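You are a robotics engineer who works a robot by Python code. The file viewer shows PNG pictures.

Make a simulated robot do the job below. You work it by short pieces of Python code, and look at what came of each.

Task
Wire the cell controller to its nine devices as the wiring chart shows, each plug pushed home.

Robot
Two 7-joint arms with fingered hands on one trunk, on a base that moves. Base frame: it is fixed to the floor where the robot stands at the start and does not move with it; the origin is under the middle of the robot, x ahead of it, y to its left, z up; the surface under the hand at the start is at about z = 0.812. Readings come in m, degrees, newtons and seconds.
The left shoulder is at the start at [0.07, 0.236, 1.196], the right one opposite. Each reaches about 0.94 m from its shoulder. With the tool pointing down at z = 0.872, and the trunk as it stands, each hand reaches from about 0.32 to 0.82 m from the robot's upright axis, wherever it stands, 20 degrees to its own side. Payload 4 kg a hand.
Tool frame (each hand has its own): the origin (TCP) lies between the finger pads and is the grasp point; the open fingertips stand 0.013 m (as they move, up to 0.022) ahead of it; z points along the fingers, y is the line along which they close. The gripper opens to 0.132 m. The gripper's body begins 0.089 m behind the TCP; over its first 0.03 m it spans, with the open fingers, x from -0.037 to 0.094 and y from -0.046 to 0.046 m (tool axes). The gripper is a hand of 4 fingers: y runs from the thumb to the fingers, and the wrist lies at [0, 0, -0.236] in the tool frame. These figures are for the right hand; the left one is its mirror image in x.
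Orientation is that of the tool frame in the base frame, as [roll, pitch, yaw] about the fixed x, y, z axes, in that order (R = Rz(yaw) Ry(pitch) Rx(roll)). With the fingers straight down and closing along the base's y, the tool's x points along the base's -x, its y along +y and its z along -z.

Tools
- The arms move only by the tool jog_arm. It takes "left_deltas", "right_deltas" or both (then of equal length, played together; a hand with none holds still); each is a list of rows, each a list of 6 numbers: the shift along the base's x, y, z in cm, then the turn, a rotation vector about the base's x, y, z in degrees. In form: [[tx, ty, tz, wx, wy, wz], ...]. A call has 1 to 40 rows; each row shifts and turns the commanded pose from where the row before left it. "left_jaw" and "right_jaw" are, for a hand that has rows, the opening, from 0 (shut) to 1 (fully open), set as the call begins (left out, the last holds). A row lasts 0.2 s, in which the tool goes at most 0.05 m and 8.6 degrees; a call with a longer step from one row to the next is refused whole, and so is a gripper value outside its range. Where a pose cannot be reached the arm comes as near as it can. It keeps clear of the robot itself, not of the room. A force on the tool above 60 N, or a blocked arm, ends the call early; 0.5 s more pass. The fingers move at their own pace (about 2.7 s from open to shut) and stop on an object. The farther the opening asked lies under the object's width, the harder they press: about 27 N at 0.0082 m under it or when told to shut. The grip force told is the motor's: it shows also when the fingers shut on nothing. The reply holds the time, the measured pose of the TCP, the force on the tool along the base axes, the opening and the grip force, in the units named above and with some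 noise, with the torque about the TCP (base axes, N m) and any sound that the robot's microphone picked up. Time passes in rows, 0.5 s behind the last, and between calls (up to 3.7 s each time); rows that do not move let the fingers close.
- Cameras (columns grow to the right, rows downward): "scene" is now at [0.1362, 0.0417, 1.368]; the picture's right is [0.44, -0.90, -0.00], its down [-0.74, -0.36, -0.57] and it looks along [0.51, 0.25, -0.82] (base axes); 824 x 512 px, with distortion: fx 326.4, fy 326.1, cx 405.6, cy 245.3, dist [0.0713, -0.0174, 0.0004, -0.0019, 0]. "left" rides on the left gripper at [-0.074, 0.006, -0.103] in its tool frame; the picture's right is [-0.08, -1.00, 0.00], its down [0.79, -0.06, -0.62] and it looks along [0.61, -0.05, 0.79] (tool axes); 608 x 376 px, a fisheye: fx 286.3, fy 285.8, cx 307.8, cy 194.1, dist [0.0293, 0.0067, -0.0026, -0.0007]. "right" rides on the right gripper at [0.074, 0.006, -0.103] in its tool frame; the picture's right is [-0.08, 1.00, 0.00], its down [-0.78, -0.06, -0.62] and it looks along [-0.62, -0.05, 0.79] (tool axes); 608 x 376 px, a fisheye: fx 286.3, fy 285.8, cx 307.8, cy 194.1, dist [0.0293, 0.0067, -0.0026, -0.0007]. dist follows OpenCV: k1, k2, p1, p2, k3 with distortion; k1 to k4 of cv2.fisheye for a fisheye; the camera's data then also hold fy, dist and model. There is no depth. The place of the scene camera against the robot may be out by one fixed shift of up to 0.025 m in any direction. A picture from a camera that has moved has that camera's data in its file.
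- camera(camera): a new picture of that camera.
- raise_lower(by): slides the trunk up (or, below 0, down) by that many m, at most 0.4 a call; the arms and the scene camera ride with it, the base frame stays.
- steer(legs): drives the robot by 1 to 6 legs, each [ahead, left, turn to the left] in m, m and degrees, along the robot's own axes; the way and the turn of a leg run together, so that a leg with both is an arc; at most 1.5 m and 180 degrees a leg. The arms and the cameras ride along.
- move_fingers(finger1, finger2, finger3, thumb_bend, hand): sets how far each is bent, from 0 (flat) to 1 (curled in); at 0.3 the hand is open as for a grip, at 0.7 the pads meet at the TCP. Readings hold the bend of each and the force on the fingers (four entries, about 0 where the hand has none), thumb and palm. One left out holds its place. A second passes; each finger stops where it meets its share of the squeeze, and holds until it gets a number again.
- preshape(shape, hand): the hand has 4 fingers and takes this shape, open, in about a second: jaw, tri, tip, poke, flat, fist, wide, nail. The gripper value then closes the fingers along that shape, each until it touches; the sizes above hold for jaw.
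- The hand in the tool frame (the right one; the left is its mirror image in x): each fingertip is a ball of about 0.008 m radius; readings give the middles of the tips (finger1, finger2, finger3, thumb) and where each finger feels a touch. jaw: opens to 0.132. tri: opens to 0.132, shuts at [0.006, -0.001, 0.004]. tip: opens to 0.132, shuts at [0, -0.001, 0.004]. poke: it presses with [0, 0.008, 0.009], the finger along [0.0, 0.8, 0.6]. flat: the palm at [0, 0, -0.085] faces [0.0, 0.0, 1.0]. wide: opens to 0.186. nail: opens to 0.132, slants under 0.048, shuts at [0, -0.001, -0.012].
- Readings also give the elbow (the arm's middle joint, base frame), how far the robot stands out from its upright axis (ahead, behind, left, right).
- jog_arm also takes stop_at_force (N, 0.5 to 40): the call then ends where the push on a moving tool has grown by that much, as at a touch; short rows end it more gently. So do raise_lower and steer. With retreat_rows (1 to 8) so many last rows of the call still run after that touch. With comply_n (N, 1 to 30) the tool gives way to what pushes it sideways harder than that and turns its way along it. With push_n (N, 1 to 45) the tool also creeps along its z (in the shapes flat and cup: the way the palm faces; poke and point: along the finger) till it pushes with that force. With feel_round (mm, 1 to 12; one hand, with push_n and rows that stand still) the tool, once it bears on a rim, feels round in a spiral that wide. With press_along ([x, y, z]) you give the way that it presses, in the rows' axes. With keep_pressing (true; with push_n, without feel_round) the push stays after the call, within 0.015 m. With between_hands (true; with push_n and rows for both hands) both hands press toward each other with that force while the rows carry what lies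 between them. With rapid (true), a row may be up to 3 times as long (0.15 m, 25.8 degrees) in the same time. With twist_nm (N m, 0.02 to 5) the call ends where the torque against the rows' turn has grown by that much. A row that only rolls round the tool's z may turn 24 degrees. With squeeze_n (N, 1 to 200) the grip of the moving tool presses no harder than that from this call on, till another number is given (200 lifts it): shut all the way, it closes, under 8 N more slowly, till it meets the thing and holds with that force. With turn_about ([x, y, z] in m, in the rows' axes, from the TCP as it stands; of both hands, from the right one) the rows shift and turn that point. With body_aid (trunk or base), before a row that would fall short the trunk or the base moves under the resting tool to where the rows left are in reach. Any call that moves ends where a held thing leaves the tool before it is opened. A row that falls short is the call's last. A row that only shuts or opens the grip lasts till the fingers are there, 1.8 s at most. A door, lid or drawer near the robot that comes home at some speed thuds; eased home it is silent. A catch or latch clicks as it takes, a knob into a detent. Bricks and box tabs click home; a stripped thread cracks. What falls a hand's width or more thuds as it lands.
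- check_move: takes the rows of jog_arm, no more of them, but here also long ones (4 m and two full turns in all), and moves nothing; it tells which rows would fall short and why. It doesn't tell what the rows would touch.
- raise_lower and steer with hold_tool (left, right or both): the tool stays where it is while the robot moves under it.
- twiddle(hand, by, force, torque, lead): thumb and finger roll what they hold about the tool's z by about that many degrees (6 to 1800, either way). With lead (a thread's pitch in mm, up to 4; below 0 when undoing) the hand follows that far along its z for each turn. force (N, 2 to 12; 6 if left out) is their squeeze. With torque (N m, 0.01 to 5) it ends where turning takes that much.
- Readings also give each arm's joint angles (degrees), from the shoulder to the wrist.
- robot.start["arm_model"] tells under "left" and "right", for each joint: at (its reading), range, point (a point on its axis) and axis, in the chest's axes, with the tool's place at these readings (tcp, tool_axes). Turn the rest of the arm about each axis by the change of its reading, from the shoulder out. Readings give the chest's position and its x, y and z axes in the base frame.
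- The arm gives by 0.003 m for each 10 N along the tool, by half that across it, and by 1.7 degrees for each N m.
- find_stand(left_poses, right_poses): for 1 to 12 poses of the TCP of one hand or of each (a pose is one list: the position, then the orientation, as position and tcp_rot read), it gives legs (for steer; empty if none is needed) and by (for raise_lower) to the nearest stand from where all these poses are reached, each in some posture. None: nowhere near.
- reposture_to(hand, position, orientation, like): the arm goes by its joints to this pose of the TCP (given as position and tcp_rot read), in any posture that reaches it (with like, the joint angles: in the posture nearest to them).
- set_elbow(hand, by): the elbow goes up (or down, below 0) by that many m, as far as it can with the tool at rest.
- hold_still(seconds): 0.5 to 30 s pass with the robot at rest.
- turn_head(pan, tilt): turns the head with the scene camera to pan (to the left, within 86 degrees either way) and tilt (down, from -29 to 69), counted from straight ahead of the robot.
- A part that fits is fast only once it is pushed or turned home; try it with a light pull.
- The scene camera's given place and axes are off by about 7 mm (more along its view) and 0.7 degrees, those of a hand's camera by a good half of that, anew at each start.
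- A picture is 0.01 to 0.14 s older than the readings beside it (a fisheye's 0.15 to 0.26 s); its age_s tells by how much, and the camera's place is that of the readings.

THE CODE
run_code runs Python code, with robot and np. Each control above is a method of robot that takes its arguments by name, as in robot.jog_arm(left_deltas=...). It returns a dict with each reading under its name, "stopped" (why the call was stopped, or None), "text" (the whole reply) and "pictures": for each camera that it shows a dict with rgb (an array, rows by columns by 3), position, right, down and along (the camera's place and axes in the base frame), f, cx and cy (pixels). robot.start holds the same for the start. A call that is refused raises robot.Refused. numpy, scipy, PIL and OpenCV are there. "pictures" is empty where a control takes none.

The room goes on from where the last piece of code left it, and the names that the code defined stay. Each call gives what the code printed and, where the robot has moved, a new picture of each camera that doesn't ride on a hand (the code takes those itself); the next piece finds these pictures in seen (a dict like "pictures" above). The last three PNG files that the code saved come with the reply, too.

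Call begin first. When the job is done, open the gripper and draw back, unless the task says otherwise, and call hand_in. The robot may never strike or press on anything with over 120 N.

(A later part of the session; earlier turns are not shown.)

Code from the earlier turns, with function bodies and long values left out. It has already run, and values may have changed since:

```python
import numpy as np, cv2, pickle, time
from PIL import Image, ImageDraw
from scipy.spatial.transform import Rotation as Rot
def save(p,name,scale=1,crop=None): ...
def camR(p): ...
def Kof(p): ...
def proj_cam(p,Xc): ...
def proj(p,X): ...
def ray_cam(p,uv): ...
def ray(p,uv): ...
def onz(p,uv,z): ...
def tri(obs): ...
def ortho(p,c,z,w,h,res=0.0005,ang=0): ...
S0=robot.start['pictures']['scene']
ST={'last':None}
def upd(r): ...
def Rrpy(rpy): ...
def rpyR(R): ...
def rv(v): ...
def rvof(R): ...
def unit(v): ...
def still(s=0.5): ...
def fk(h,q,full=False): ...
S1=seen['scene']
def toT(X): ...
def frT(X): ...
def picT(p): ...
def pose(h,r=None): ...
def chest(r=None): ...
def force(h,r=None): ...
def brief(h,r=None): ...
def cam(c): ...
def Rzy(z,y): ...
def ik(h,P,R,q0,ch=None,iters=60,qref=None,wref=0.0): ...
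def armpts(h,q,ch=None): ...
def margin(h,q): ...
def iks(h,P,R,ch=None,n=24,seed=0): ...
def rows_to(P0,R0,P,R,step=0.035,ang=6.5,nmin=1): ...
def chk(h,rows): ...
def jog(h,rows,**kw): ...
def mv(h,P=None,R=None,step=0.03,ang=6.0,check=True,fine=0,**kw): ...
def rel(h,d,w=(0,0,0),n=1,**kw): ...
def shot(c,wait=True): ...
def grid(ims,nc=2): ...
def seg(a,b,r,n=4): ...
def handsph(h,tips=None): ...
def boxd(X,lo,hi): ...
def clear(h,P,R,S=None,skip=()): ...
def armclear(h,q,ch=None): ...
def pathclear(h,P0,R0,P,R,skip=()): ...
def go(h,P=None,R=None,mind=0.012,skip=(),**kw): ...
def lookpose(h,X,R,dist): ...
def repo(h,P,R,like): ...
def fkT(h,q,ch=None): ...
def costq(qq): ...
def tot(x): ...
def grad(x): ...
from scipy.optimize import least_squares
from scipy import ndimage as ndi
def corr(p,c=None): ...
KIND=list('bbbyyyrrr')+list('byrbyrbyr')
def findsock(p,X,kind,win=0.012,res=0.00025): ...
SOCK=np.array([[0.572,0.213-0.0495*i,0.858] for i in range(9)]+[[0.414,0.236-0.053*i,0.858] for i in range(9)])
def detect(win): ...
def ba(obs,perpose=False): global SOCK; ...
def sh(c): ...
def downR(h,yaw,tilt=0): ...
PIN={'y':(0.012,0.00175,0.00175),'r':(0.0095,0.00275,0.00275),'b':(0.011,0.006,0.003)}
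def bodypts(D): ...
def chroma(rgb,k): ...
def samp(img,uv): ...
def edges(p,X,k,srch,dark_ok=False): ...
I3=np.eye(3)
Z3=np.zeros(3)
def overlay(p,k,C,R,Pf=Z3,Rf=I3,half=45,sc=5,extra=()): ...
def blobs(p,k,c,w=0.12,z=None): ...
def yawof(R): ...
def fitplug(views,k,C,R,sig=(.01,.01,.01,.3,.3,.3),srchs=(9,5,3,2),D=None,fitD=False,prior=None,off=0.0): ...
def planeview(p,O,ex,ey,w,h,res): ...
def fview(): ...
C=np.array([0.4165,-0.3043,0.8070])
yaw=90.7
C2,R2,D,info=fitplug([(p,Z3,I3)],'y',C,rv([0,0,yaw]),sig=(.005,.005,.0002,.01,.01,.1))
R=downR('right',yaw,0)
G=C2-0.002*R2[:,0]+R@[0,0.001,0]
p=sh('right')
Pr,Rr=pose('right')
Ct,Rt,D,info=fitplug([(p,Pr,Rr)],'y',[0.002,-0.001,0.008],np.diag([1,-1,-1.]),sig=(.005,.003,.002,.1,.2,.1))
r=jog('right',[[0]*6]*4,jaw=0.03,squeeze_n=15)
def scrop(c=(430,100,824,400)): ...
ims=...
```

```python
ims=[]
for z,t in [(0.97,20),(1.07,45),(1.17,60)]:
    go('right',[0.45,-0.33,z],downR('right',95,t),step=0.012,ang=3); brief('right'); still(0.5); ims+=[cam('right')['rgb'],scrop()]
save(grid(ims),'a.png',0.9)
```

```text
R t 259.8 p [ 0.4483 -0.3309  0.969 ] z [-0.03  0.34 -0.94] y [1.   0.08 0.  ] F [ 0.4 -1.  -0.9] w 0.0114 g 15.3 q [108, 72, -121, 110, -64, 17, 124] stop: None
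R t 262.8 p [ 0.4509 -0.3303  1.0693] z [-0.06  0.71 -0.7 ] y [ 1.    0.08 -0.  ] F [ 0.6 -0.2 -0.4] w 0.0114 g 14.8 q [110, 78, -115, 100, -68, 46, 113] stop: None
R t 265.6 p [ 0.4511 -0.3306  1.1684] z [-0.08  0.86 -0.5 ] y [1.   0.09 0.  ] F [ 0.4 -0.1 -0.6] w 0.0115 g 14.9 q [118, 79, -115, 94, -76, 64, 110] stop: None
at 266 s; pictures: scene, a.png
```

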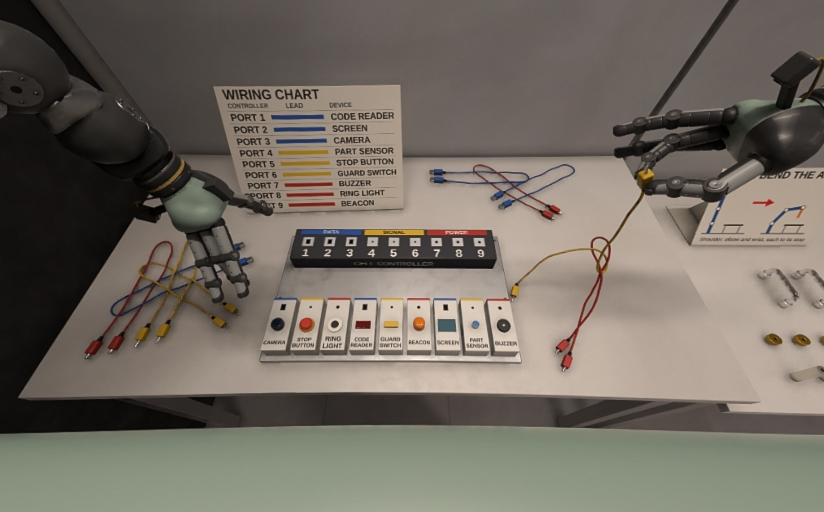

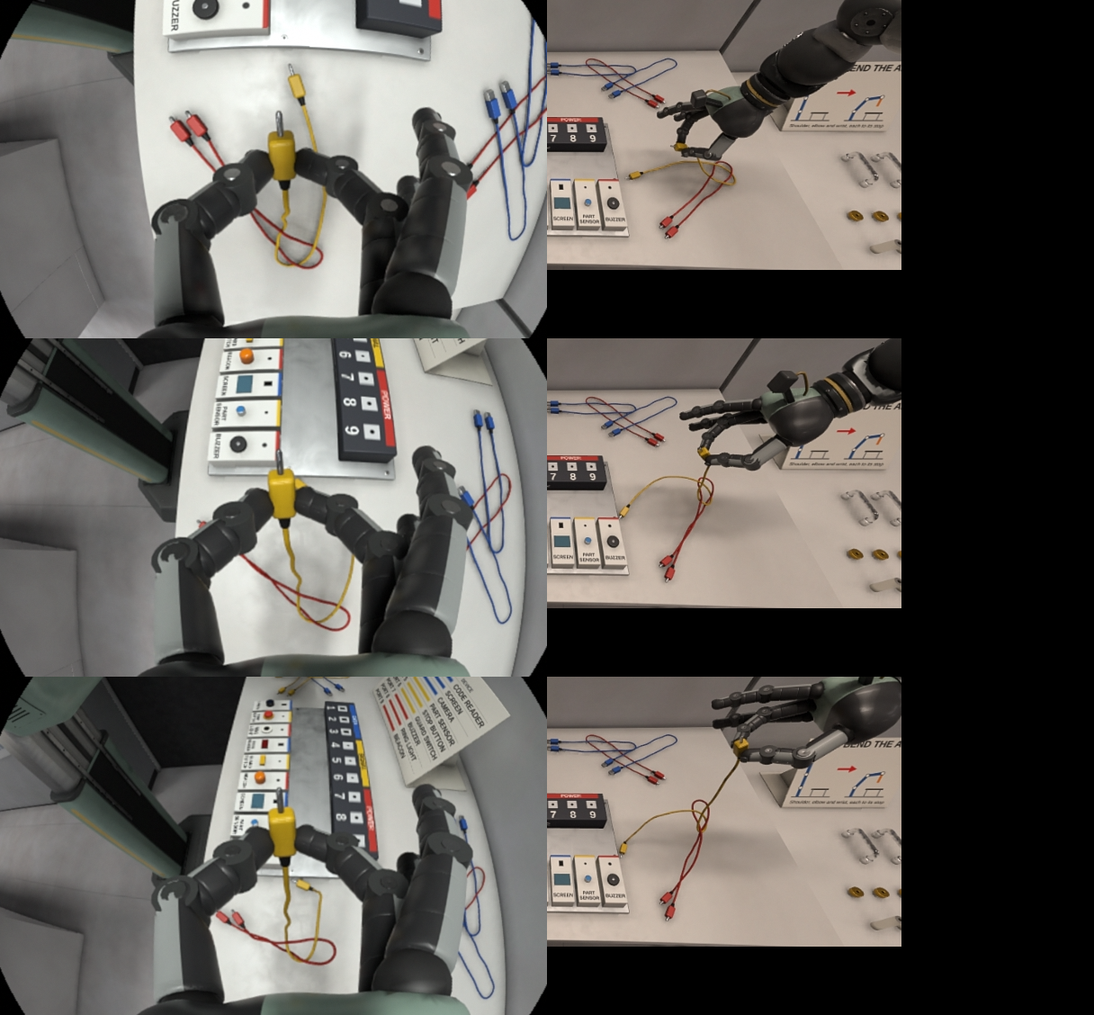

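```python
Rl=downR('left',90,-40)
go('left',[0.46,-0.02,1.0],Rl); brief('left'); p=sh('left'); 
upd(robot.turn_head(pan=-40,tilt=50)); s=cam('scene'); upd(robot.turn_head(pan=0,tilt=55))
save(grid([np.array(Image.fromarray(p['rgb'][:,120:490]).rotate(180).resize((740,752),Image.BICUBIC)),cv2.resize(s['rgb'][60:436,250:620],(740,752),interpolation=cv2.INTER_CUBIC)]),'a.png',0.9)
```

```text
L t 269.4 p [ 0.4596 -0.019   0.9987] z [-0.   -0.64 -0.77] y [-1. -0.  0.] F [-0.1 -0.3  0.7] w 0.1317 g 0.1 q [96, 39, -112, 116, -33, 6, -13] stop: None
at 273 s; pictures: scene, a.png
```

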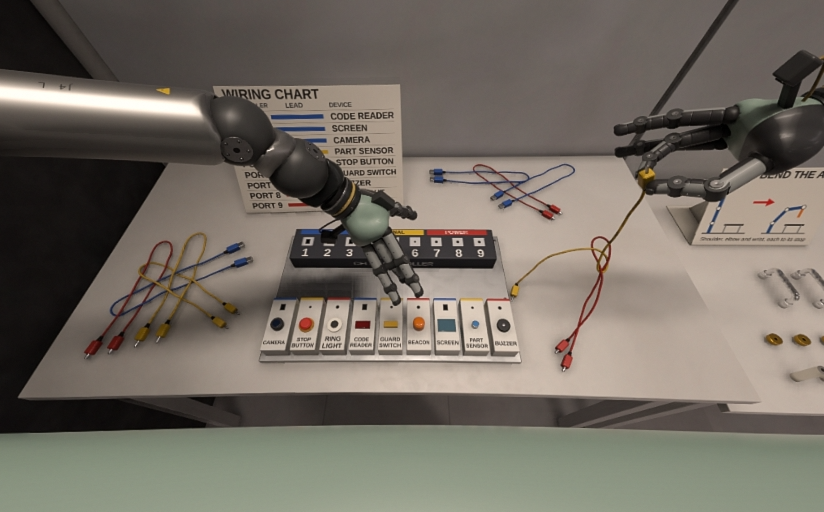

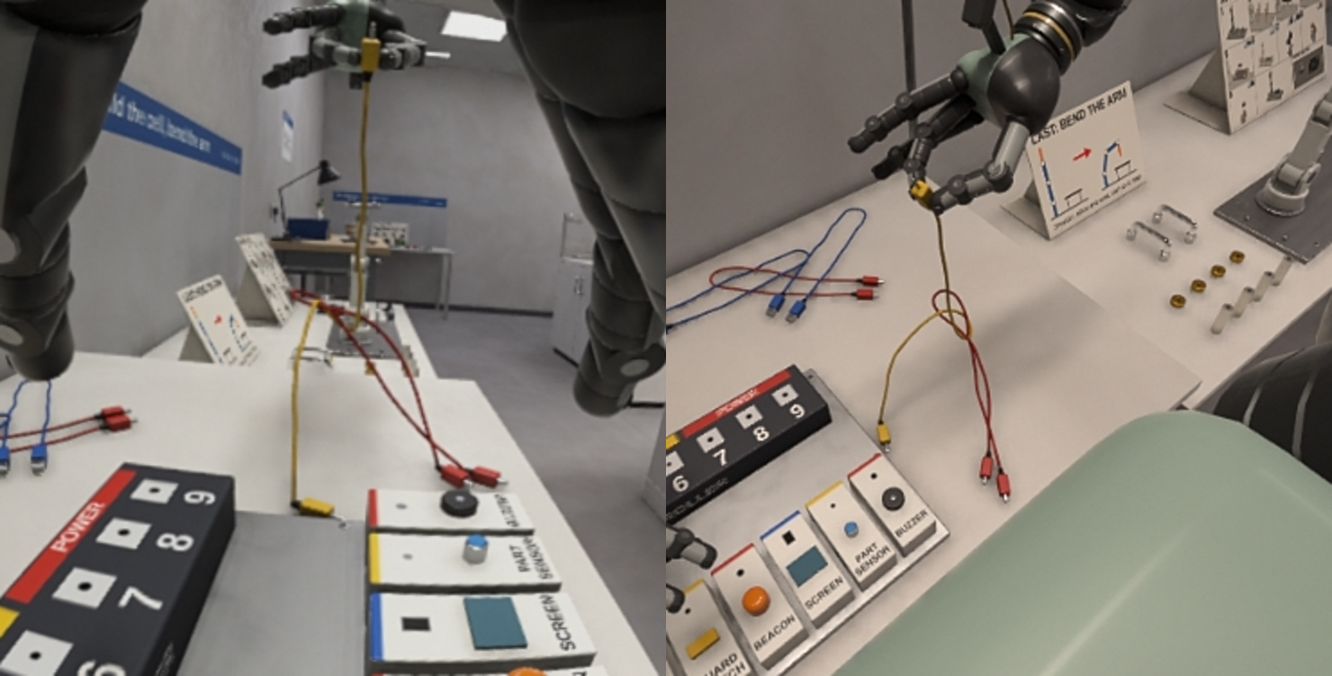

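```python
ims=[]
upd(robot.turn_head(pan=-35,tilt=45))
for P,t in [([0.49,-0.35,1.24],70),([0.51,-0.36,1.31],75),([0.52,-0.36,1.38],80)]:
    go('right',P,downR('right',90,t),step=0.008,ang=3); brief('right'); still(1); ims+=[np.array(Image.fromarray(cam('left')['rgb'][:,120:490]).rotate(180)),cam('scene')['rgb'][70:446,250:620]]
save(grid(ims[::2]+ims[1::2],3),'a.png',1.1)
```

```text
R t 277.8 p [ 0.4892 -0.3487  1.2403] z [-0.    0.94 -0.35] y [ 1. -0. -0.] F [0.8 0.  0. ] w 0.0115 g 15.3 q [124, 76, -118, 84, -74, 76, 115] stop: None
R t 281.4 p [ 0.5088 -0.3601  1.3117] z [ 0.    0.97 -0.26] y [ 1. -0. -0.] F [-0.   0.2  0.5] w 0.0115 g 14.8 q [137, 68, -132, 75, -71, 89, 116] stop: None
R t 285.4 p [ 0.52   -0.3593  1.3788] z [ 0.    0.99 -0.17] y [1. 0. 0.] F [-0.6  0.1 -0.5] w 0.0115 g 15.0 q [138, 65, -129, 70, -68, 96, 124] stop: None
at 287 s; pictures: scene, a.png
```

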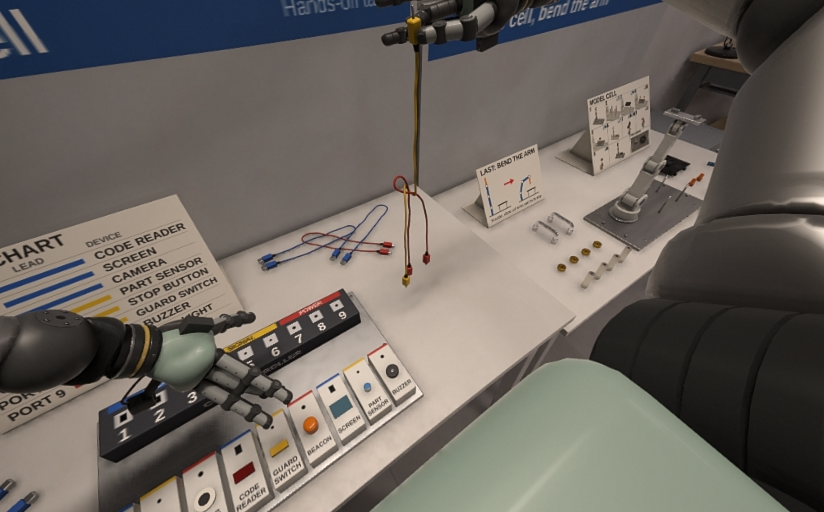

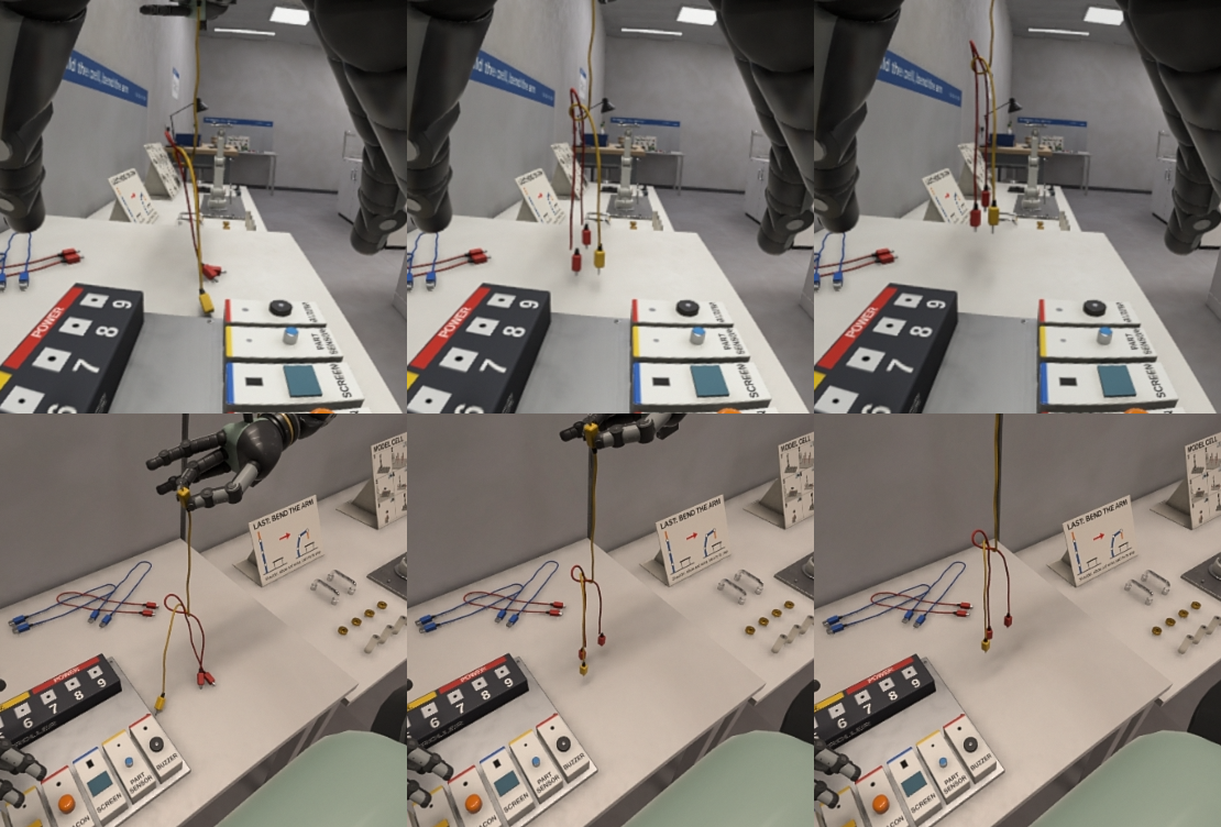

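```python
SP=[]
for pan,tilt in [(-35,45),(-10,60),(-20,35)]:
    upd(robot.turn_head(pan=pan,tilt=tilt)); p=shot('scene'); SP.append(p)
for s_ in (S0,S1):
    p=picT(s_); p['cam']='scene'; SP.append(p)
def portsq(p,X,win):
    im,f=ortho(p,X,X[2],0.07,0.07,0.001); g=im.astype(np.float32).mean(2); m=g>(np.percentile(g,20)+np.percentile(g,95))/2
    lab,n=ndi.label(ndi.binary_fill_holes(m)); best=None
    for i in range(1,n+1):
        ys,xs=np.nonzero(lab==i)
        if 430<len(xs)<850 and np.ptp(xs)<33 and np.ptp(ys)<33 and xs.min()>0 and ys.min()>0 and xs.max()<69 and ys.max()<69:
            Y=f(xs.mean(),ys.mean())
            if np.linalg.norm(Y-X)<win: return proj(p,Y)[0]
SC=np.zeros(9)
def scorr(p,c=None):
    c=SC if c is None else c
    q=corr(p,c[:6]); q['position']=q['position']+c[6:9]; return q
for win in (0.02,0.008):
    obs=[]
    for i,p in enumerate(SP):
        q=scorr(p)
        for j in range(18):
            uv=portsq(q,SOCK[j],win) if j<9 else findsock(q,SOCK[j],KIND[j],win,0.0005)
            if uv is not None: obs.append((i,j,uv))
    s=least_squares(lambda c:np.r_[np.concatenate([proj(scorr(SP[i],c),SOCK[j])[0]-uv for i,j,uv in obs]),c[:3]/0.007*0.5,c[3:6]/0.012*0.5,c[6:]/0.015*0.5],SC,x_scale=0.01)
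    SC=s.x; print(len(obs),[sum(o[0]==i for o in obs) for i in range(len(SP))],SC,np.sqrt(np.mean(s.fun**2)))
def ssh(): return scorr(shot('scene'))
upd(robot.turn_head(pan=-35,tilt=45))
s_=ssh(); p=sh('left')
save(grid([np.array(Image.fromarray(p['rgb']).crop((260,140,360,360)).resize((400,880),Image.BICUBIC)),np.array(Image.fromarray(s_['rgb']).crop((360,120,460,340)).resize((400,880),Image.BICUBIC))]),'a.png')
```

```text
1 [0, 0, 0, 0, 1] [-0.002   0.0006  0.0005 -0.0011 -0.0042  0.0009 -0.0011  0.0091 -0.0033] 0.12129004450077417
2 [0, 0, 0, 0, 2] [-0.0022  0.0001 -0.0004 -0.0005 -0.003   0.012  -0.0015  0.01    0.0014] 0.18172336644623235
at 294 s; pictures: scene, a.png
```

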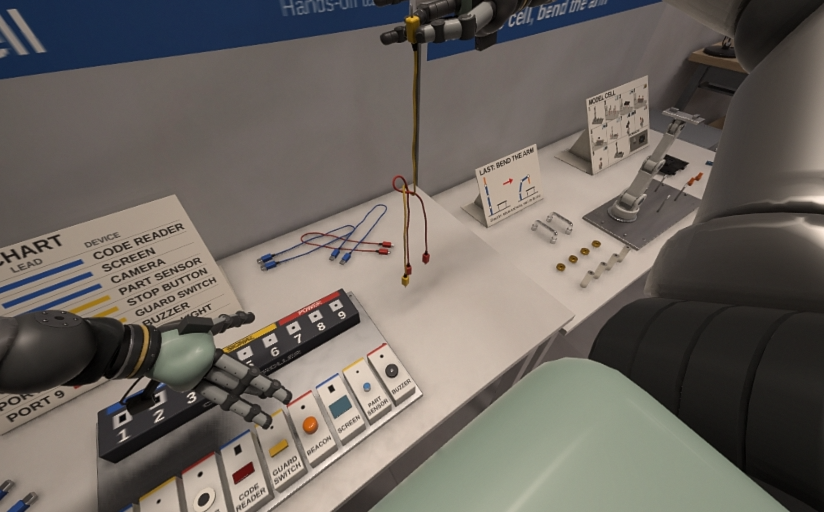

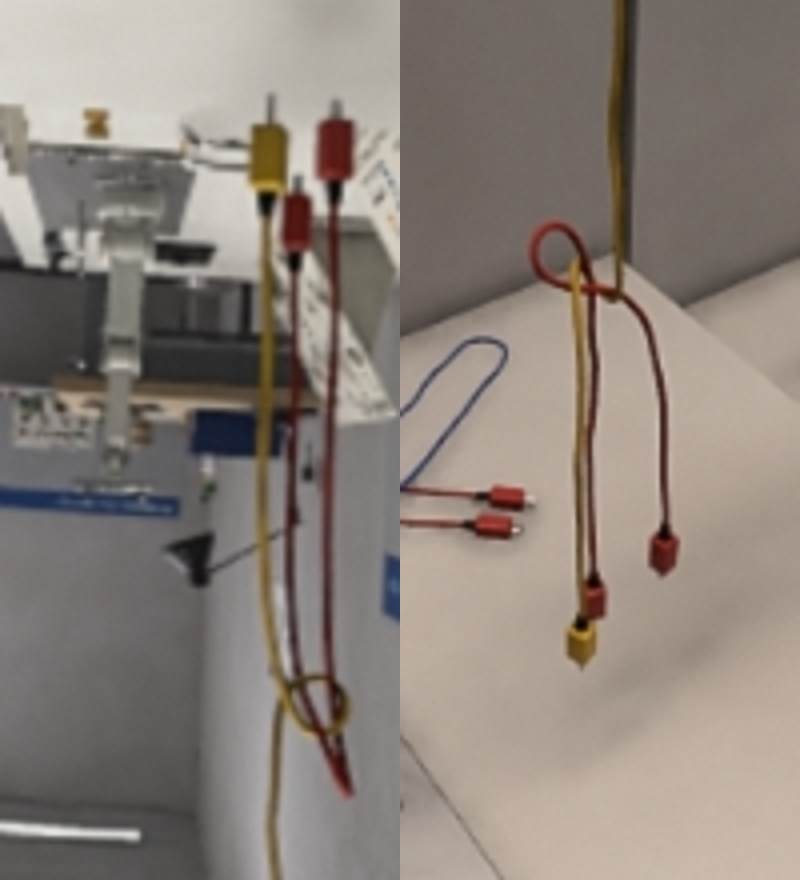

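```python
SC=np.zeros(9)
go('left',[0.45,0.2,1.02],downR('left',90,-20))
ims=[]
for P,t in [([0.46,-0.36,1.29],75),([0.50,-0.40,1.22],70),([0.57,-0.47,1.12],55),([0.62,-0.44,1.0],35),([0.64,-0.36,0.90],10)]:
    go('right',P,downR('right',90,t),step=0.010,ang=3); brief('right'); still(1); ims+=[cam('scene')['rgb'][100:400,290:590]]
ims.append(cv2.resize(cam('right')['rgb'][:,116:492],(300,300)))
save(grid(ims,3),'a.png',1.4)
```

```text
R t 299.3 p [ 0.4595 -0.3616  1.2908] z [-0.    0.97 -0.25] y [1. 0. 0.] F [ 0.   0.  -0.1] w 0.0115 g 14.7 q [143, 79, -134, 86, -73, 83, 116] stop: None
R t 303.5 p [ 0.5007 -0.3991  1.2215] z [ 0.    0.94 -0.34] y [ 1. -0.  0.] F [ 0.5  1.2 -0.3] w 0.0115 g 14.8 q [134, 65, -148, 71, -70, 92, 99] stop: None
Traceback (most recent call last):
  File "code38", line 6, in <module>
    go('right',P,downR('right',90,t),step=0.010,ang=3); brief('right'); still(1); ims+=[cam('scene')['rgb'][100:400,290:590]]
    ~~^^^^^^^^^^^^^^^^^^^^^^^^^^^^^^^^^^^^^^^^^^^^^^^^
RuntimeError: unreachable: right hand would fall short: row 1, 2, 3, 4, 5, 6 (row 1: joint 3 at its end (1 is at the shoulder); short by 0.015 m and 2.0 degrees; another posture of the arm reaches the last pose; with body_aid the robot looks for a place from which the rows are in reach)
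right fingertips at the last pose, as now bent (base frame): [[0.77, -0.183, 1.134], [0.713, -0.219, 1.115], [0.779, -0.208, 1.097], [0.689, -0.23, 1.116]]
at 305 s; pictures: scene
```

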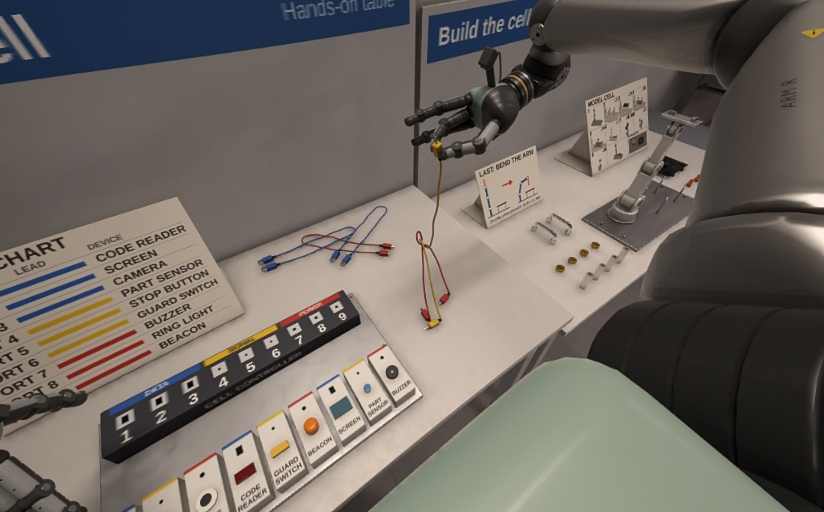

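```python
r=upd(robot.set_elbow(hand='right',by=-0.12)); brief('right')
ims=[]
for P,t in [([0.56,-0.45,1.12],50),([0.61,-0.43,1.0],30),([0.63,-0.36,0.90],10)]:
    go('right',P,downR('right',95,t),step=0.010,ang=3); brief('right'); still(1); ims+=[cam('scene')['rgb'][100:400,290:590]]
ims.append(cv2.resize(cam('right')['rgb'][:,116:492],(300,300)))
save(grid(ims,2),'a.png',1.6)
```

```text
R t 305.0 p [ 0.5011 -0.399   1.2215] z [ 0.    0.94 -0.34] y [ 1. -0.  0.] F [-0.2 -0.6 -1. ] w 0.0115 g 14.7 q [134, 65, -148, 71, -70, 92, 99] stop: None
Traceback (most recent call last):
  File "code39", line 5, in <module>
    go('right',P,downR('right',95,t),step=0.010,ang=3); brief('right'); still(1); ims+=[cam('scene')['rgb'][100:400,290:590]]
    ~~^^^^^^^^^^^^^^^^^^^^^^^^^^^^^^^^^^^^^^^^^^^^^^^^
RuntimeError: unreachable: right hand would fall short: row 1, 2, 3, 4, 5, 6 (row 1: joint 3 at its end (1 is at the shoulder); short by 0.014 m and 2.0 degrees; another posture of the arm reaches the last pose; with body_aid the robot looks for a place from which the rows are in reach)
right fingertips at the last pose, as now bent (base frame): [[0.748, -0.161, 1.133], [0.695, -0.204, 1.115], [0.761, -0.188, 1.098], [0.673, -0.217, 1.116]]
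at 305 s; pictures: scene
```

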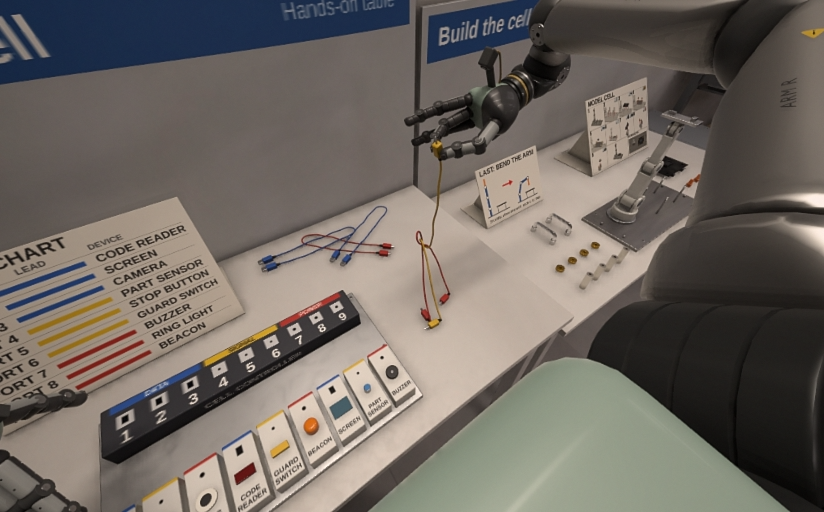

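```python
lib9 = r'''
def selfmotion(h,q0=None,step=4.0,n=45):
    q0=np.array(ST['last'][h+'_joint angles'] if q0 is None else q0,float); Pc,Rc=fk(h,q0); out={}
    for sg in (1,-1):
        q=q0.copy(); prev=None; L=[]
        for i in range(n):
            p,R,pts,axs=fk(h,q,True); J=np.vstack([np.cross(axs,p-pts).T,0.3*axs.T]); v=np.linalg.svd(J)[2][-1]
            if prev is None: v=v*sg*np.sign(v[2])
            elif v@prev<0: v=-v
            prev=v; q=q+v*step
            for k in range(2):
                p,R,pts,axs=fk(h,q,True); J=np.vstack([np.cross(axs,p-pts).T,0.3*axs.T])
                q=q+np.degrees(np.linalg.pinv(J,1e-3)@np.r_[Pc-p,0.3*Rot.from_matrix(Rc@R.T).as_rotvec()])
            if margin(h,q).min()<-1.5: break
            L.append(q.copy())
        out[sg]=L
    return out[-1][::-1]+[q0]+out[1]
'''
open('lib9.py','w').write(lib9); exec(lib9)
for q in selfmotion('right')[::3]: print(q.round(),margin('right',q).min().round(),armpts('right',q)[3].round(2))
```

```text
[ 136.   66. -148.   73.  -65.   91.  105.] -1.0 [ 0.2  -0.55  1.41]
[ 134.   64. -148.   70.  -73.   92.   97.] -1.0 [ 0.21 -0.54  1.41]
at 305 s; pictures: none, as the robot has not moved
```

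```python
ims=[]
for P,t in [([0.50,-0.39,1.19],45),([0.56,-0.45,1.10],30),([0.61,-0.43,1.0],20),([0.63,-0.36,0.90],10)]:
    go('right',P,downR('right',95,t),step=0.010,ang=3); brief('right'); still(1); ims+=[cam('scene')['rgb'][100:400,290:590]]
ims=ims[1:]+[cv2.resize(cam('right')['rgb'][:,116:492],(300,300))]
save(grid(ims,2),'a.png',1.6)
```

```text
Traceback (most recent call last):
  File "code41", line 4, in <module>
    go('right',P,downR('right',95,t),step=0.010,ang=3); brief('right'); still(1); ims+=[cam('scene')['rgb'][100:400,290:590]]
    ~~^^^^^^^^^^^^^^^^^^^^^^^^^^^^^^^^^^^^^^^^^^^^^^^^
RuntimeError: unreachable: right hand would fall short: row 1 (row 1: joint 3 at its end (1 is at the shoulder); short by 0.004 m and 3.0 degrees; another posture of the arm reaches the last pose; with body_aid the robot looks for a place from which the rows are in reach)
right fingertips at the last pose, as now bent (base frame): [[0.669, -0.127, 1.201], [0.618, -0.17, 1.184], [0.684, -0.156, 1.169], [0.595, -0.183, 1.186]]
at 305 s; pictures: scene
```

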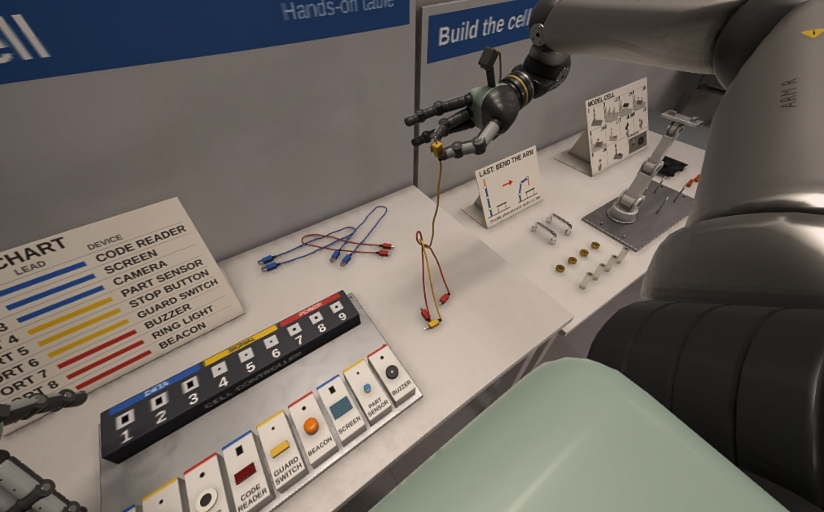

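```python
lib10 = r'''
import re
def reach(h,P,R,P0=None,R0=None):
    if P0 is None: P0,R0=pose(h)
    rows=rows_to(P0,R0,np.array(P,float),R,0.03,6.0)[:40]
    t=chk(h,rows)['text']
    if 'every row is in reach' in t: return True,''
    m=re.search(r'fall short: row ([\d, ]+)\(',t); bad=[int(x) for x in re.findall(r'\d+',m.group(1))] if m else [len(rows)]
    s=re.search(r'short by ([\d.]+) m and ([\d.]+) deg',t)
    ok=len(rows) not in bad and len(bad)<=3 and s and float(s.group(1))<0.012 and float(s.group(2))<5
    return bool(ok),'(%d rows) '%len(rows)+t.split('\n')[0][:330]
def mv(h,P=None,R=None,step=0.03,ang=6.0,check=True,fine=0,**kw):
    P0,R0=pose(h)
    P=P0 if P is None else np.array(P,float); R=R0 if R is None else R
    rows=rows_to(P0,R0,P,R,step,ang)
    if check and (np.linalg.norm(P-P0)>0.02 or np.linalg.norm(rvof(R@R0.T))>5):
        ok,t=reach(h,P,R)
        if not ok: raise RuntimeError('unreachable: '+t)
    for i in range(0,len(rows),40):
        r=jog(h,rows[i:i+40],**kw)
        if r['stopped']: print('STOPPED',r['stopped'][:150]); return r
    for k in range(fine):
        P0,R0=pose(h)
        if np.linalg.norm(P-P0)<0.0007 and np.linalg.norm(rvof(R@R0.T))<0.4: break
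        r=jog(h,rows_to(P0,R0,P,R,step,ang))
    return r
'''
open('lib10.py','w').write(lib10); exec(lib10)
ims=[]
for P,t in [([0.50,-0.39,1.19],45),([0.56,-0.45,1.10],30),([0.61,-0.43,1.0],20),([0.63,-0.36,0.90],10)]:
    go('right',P,downR('right',95,t),step=0.010,ang=3); brief('right'); still(1); ims+=[cam('scene')['rgb'][100:400,290:590]]
ims=ims[1:]+[cv2.resize(cam('right')['rgb'][:,116:492],(300,300))]
save(grid(ims,2),'a.png',1.6)
```

```text
R t 305.5 p [ 0.501  -0.3972  1.2197] z [ 0.    0.93 -0.36] y [ 1. -0.  0.] F [-0.4 -0.3 -0.4] w 0.0115 g 14.9 q [135, 65, -147, 72, -71, 90, 99] stop: None
R t 307.7 p [ 0.5088 -0.4022  1.207 ] z [ 0.01  0.9  -0.43] y [ 1.   -0.    0.01] F [ 0.2  0.5 -0.4] w 0.0115 g 14.8 q [132, 62, -147, 69, -75, 88, 94] stop: None
R t 314.7 p [ 0.6112 -0.4289  1.0002] z [-0.03  0.34 -0.94] y [1.   0.09 0.  ] F [0.9 0.5 0.2] w 0.0115 g 15.0 q [106, 45, -131, 56, -67, 45, 99] stop: None
R t 318.9 p [ 0.6293 -0.3601  0.9021] z [-0.01  0.18 -0.98] y [1.   0.08 0.  ] F [ 1.3 -0.2  0.1] w 0.0115 g 15.0 q [93, 40, -120, 61, -61, 25, 111] stop: None
at 320 s; pictures: scene, a.png
```

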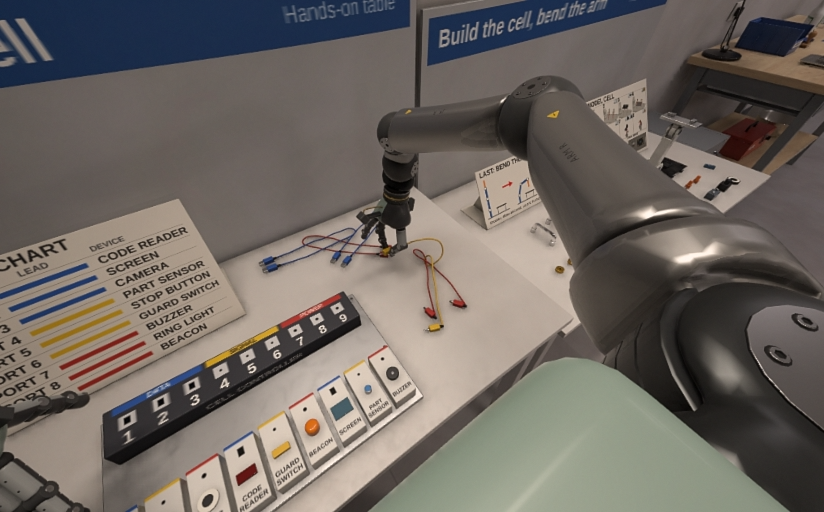

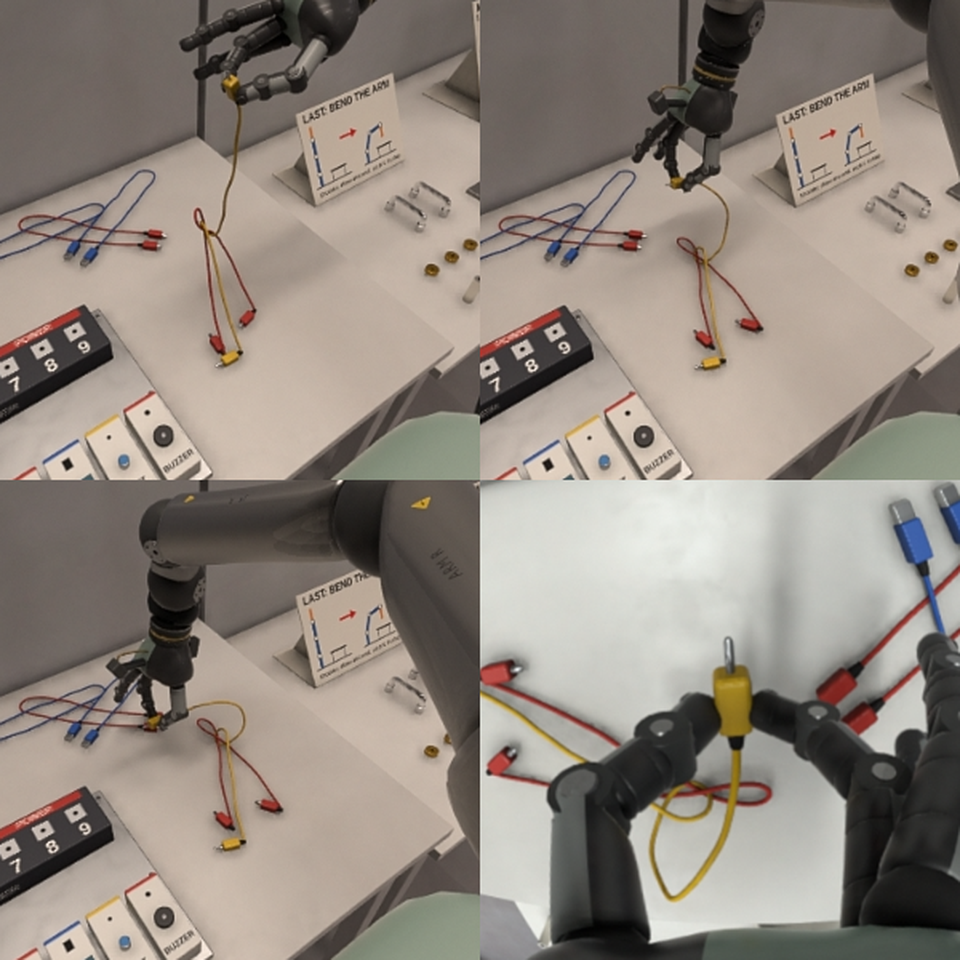

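```python
def Rplug(theta,h='right'):
    """plug axes in the tool frame: pin turned by theta from the camera side toward the tool's z"""
    s=1 if h=='right' else -1; t=np.radians(theta); x=np.array([s*np.cos(t),0,np.sin(t)]); y=np.array([0,-s,0.]); return np.array([x,y,np.cross(x,y)]).T
p=sh('right'); Pr,Rr=pose('right'); ims=[]
for th in (-40,-20,0,20):
    R0=Rplug(th); Ct,Rt,D,info=fitplug([(p,Pr,Rr)],'y',np.array([0,-0.002,0.0035])+R0@[0.003,0,-0.003],R0,sig=(.002,.003,.002,.1,.3,.1)); print(th,Ct,Rt[:,0],info)
    ims.append(overlay(p,'y',Ct,Rt,Pr,Rr,half=50,sc=3))
save(grid(ims,4),'a.png')
```

```text
-40 [ 0.0041 -0.0008  0.0031] [ 0.9552  0.005  -0.2959] [(51, 0.23)]
-20 [ 0.0049 -0.0009  0.0048] [ 0.9999 -0.0048 -0.0104] [(59, 0.15)]
0 [ 0.0045 -0.0009  0.0055] [ 0.9997 -0.0046  0.0241] [(58, 0.15)]
20 [ 0.0041 -0.0009  0.0061] [ 0.9962 -0.0113  0.0869] [(58, 0.22)]
at 320 s; pictures: scene, a.png
```

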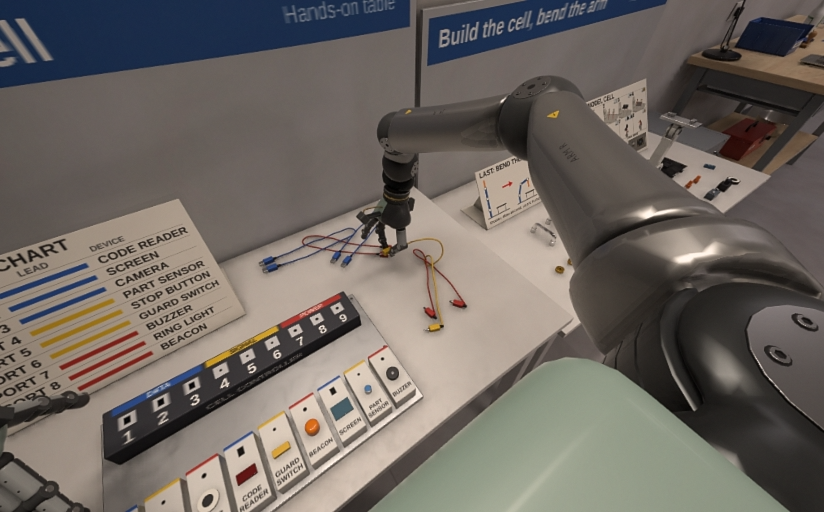

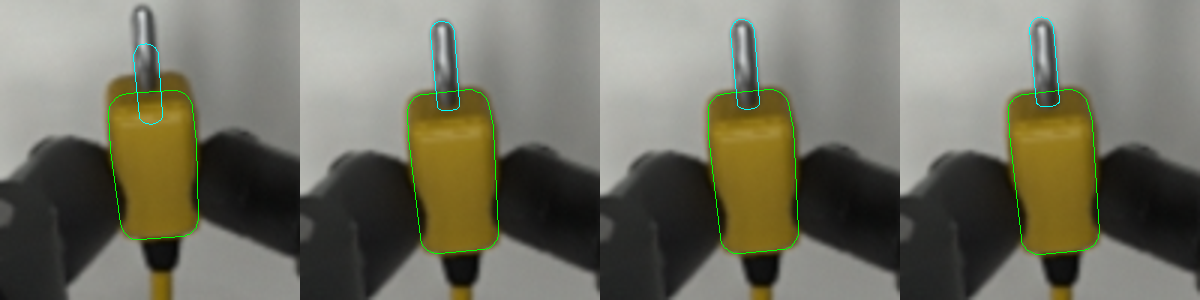

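```python
go('right',[0.60,-0.33,0.865],downR('right',100,-28),step=0.015,ang=4); brief('right')
go('right',[0.60,-0.33,0.829],mind=-0.01,step=0.01)
def inhand(h,k,Ct,Rt,sig=(.002,.002,.0015,.05,.3,.05),p=None):
    p=p or sh(h); Pr,Rr=pose(h)
    C,R,D,info=fitplug([(p,Pr,Rr)],k,Ct,Rt,sig=sig); return C,R,info,p
Ct,Rt=np.array([0.0042,-0.001,0.006]),Rplug(0)
for i in range(7):
    r=rel('right',[0,0,-0.002],n=2); r=jog('right',[[0]*6]*4)
    Ct,Rt,info,p=inhand('right','y',Ct,Rt,sig=(.001,.001,.0005,.05,.3,.05))
    print(pose('right')[0][2].round(4),force('right').round(1),Ct,round(np.degrees(np.arcsin(Rt[2,0])),1),info,ST['last']['right_finger forces'])
    if force('right')[2]>6: break
rel('right',[0,0,0.03],n=4)
```

```text
R t 323.6 p [ 0.5988 -0.3302  0.8649] z [ 0.09 -0.47 -0.88] y [ 0.98  0.18 -0.  ] F [-0.6  0.1  0.2] w 0.0115 g 14.7 q [93, 22, -130, 76, -72, -8, 136] stop: None
0.8258 [0.1 0.3 0.3] [ 0.0036 -0.0009  0.006 ] 3.5 [(52, 0.19)] [0.0, 13.4, 0.2, 0.0, 13.4, 0.0]
0.8246 [-0.3  0.1 -0.2] [ 0.0047 -0.0006  0.0061] 4.3 [(50, 0.18)] [0.0, 13.4, 0.1, 0.0, 13.4, 0.0]
0.8236 [ 0.1  0.2 -0.6] [ 0.0049 -0.0011  0.0061] 4.3 [(56, 0.19)] [0.1, 13.4, 0.0, 0.0, 13.4, 0.0]
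0.82 [-0.4 -0.7  2.3] [ 0.0027 -0.0002  0.0056] 5.0 [(53, 0.17)] [1.9, 13.4, 0.1, 0.0, 13.4, 0.0]
0.8204 [-1.6 -1.   5.4] [ 0.0032 -0.0015  0.0056] -1.5 [(54, 0.18)] [5.1, 13.3, 0.0, 0.0, 13.6, 0.1]
0.8183 [-3.5 -1.8  9.3] [ 0.0028 -0.0005  0.0053] -0.0 [(49, 0.16)] [7.7, 13.3, 0.1, 0.0, 13.9, 0.1]
at 338 s; pictures: scene
```

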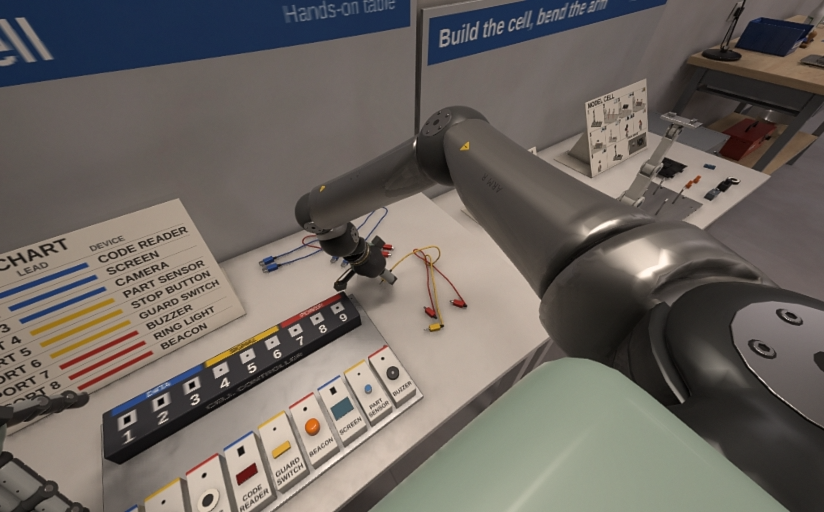

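```python
r=upd(robot.move_fingers(hand='right',finger1=0,finger3=0)); r=still(2.5)
print(r['right_fingertips'],r['right_finger forces'],r['right_grip_force'],r['right_shape'])
Ct,Rt,info,p=inhand('right','y',Ct,Rt); print(Ct,round(np.degrees(np.arcsin(Rt[2,0])),1),info)
go('right',[0.60,-0.33,0.824],downR('right',100,-28),mind=-0.01,step=0.01)
for i in range(6):
    r=rel('right',[0,0,-0.002],n=2); r=jog('right',[[0]*6]*4)
    Ct,Rt,info,p=inhand('right','y',Ct,Rt,sig=(.001,.001,.0005,.05,.3,.05))
    print(pose('right')[0][2].round(4),force('right').round(1),Ct,round(np.degrees(np.arcsin(Rt[2,0])),1),info,ST['last']['right_finger forces'])
    if force('right')[2]>6: break
rel('right',[0,0,0.03],n=4)
```

```text
[[0.0229, 0.1005, -0.0105], [-0.0005, 0.0124, 0.0048], [-0.0226, 0.0998, -0.01], [-0.0007, -0.0145, 0.0034]] [0.0, 13.3, 0.0, 0.0, 13.4, 0.0] 13.2 fingers
[0.0039 0.     0.006 ] 5.7 [(53, 0.19)]
0.8225 [-0.1 -0.1  0.2] [0.0052 0.0005 0.0061] 2.4 [(54, 0.16)] [0.0, 13.4, 0.0, 0.0, 13.4, 0.0]
0.8197 [-0.5 -0.7  3.3] [0.0027 0.0005 0.0056] -1.9 [(52, 0.18)] [0.0, 13.5, 0.1, 0.0, 14.0, 0.1]
0.8186 [-0.6 -1.7  5.1] [ 0.0028 -0.0001  0.0055] -5.7 [(51, 0.16)] [0.0, 13.8, 0.1, 0.1, 14.5, 0.0]
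0.8176 [-1.3 -2.8  8. ] [0.003  0.0004 0.0054] -7.8 [(52, 0.17)] [0.0, 13.9, 0.1, 0.0, 15.7, 0.0]
at 353 s; pictures: scene
```

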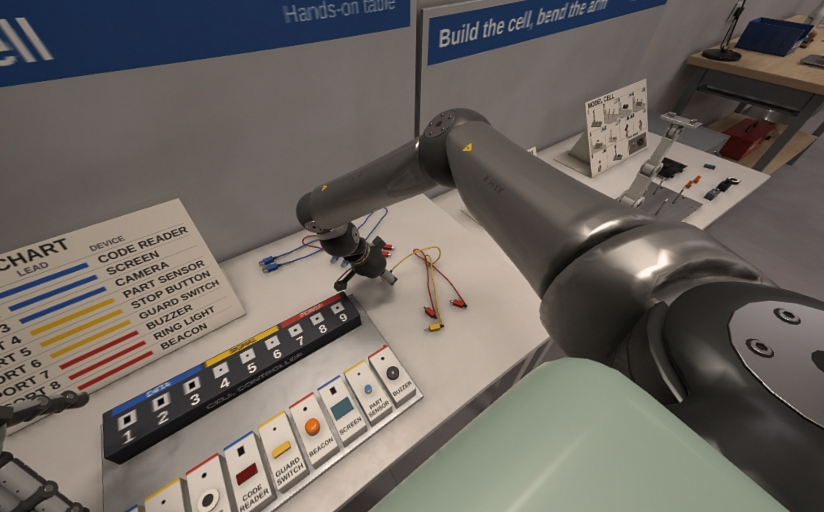

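```python
go('right',[0.56,-0.30,0.85],downR('right',110,0),step=0.015,ang=4)
go('right',[0.56,-0.30,0.820],mind=-0.01,step=0.01)
r=rel('right',[0,0,-0.008],n=8,stop_at_force=2.0); brief('right')
r=jog('right',[[0]*6]*8,jaw=0.2); print(r['right_fingertips'],r['right_shape'],r['right_gripper_width'])
rel('right',[0,0,0.10],n=8)
R=downR('right',-100,30); go('right',[0.50,-0.38,0.95],downR('right',180,0),jaw=1.0); go('right',lookpose('right',(0.52,-0.44,0.80),R,0.22),R); brief('right'); print(ST['last']['right_shape'])
p=sh('right'); save(ortho(p,(0.52,-0.43),0.805,0.36,0.30,0.0004)[0],'a.png')
```

```text
R t 357.9 p [ 0.5603 -0.2989  0.8144] z [-0. -0. -1.] y [ 0.94  0.34 -0.  ] F [-0.7 -0.6  0.5] w 0.103 g 13.8 q [86, 39, -120, 80, -57, 2, 113] stop: stopped in row 8 (right hand): the force on the tool changed by as much as was asked; the commanded pose now lies on the row's line, as far along as the tool got
[[0.0233, 0.1001, -0.0104], [-0.0005, 0.0206, 0.0058], [-0.023, 0.1021, -0.0118], [0.0002, -0.0238, 0.0049]] tip 0.0265
R t 369.7 p [ 0.5115 -0.4587  0.8921] z [-0.09 -0.49 -0.87] y [-0.98  0.18 -0.  ] F [-0.5 -0.  -0.2] w 0.1308 g 0.0 q [99, 38, -136, 87, -75, -7, -31] stop: None
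tip
at 370 s; pictures: scene, a.png
```

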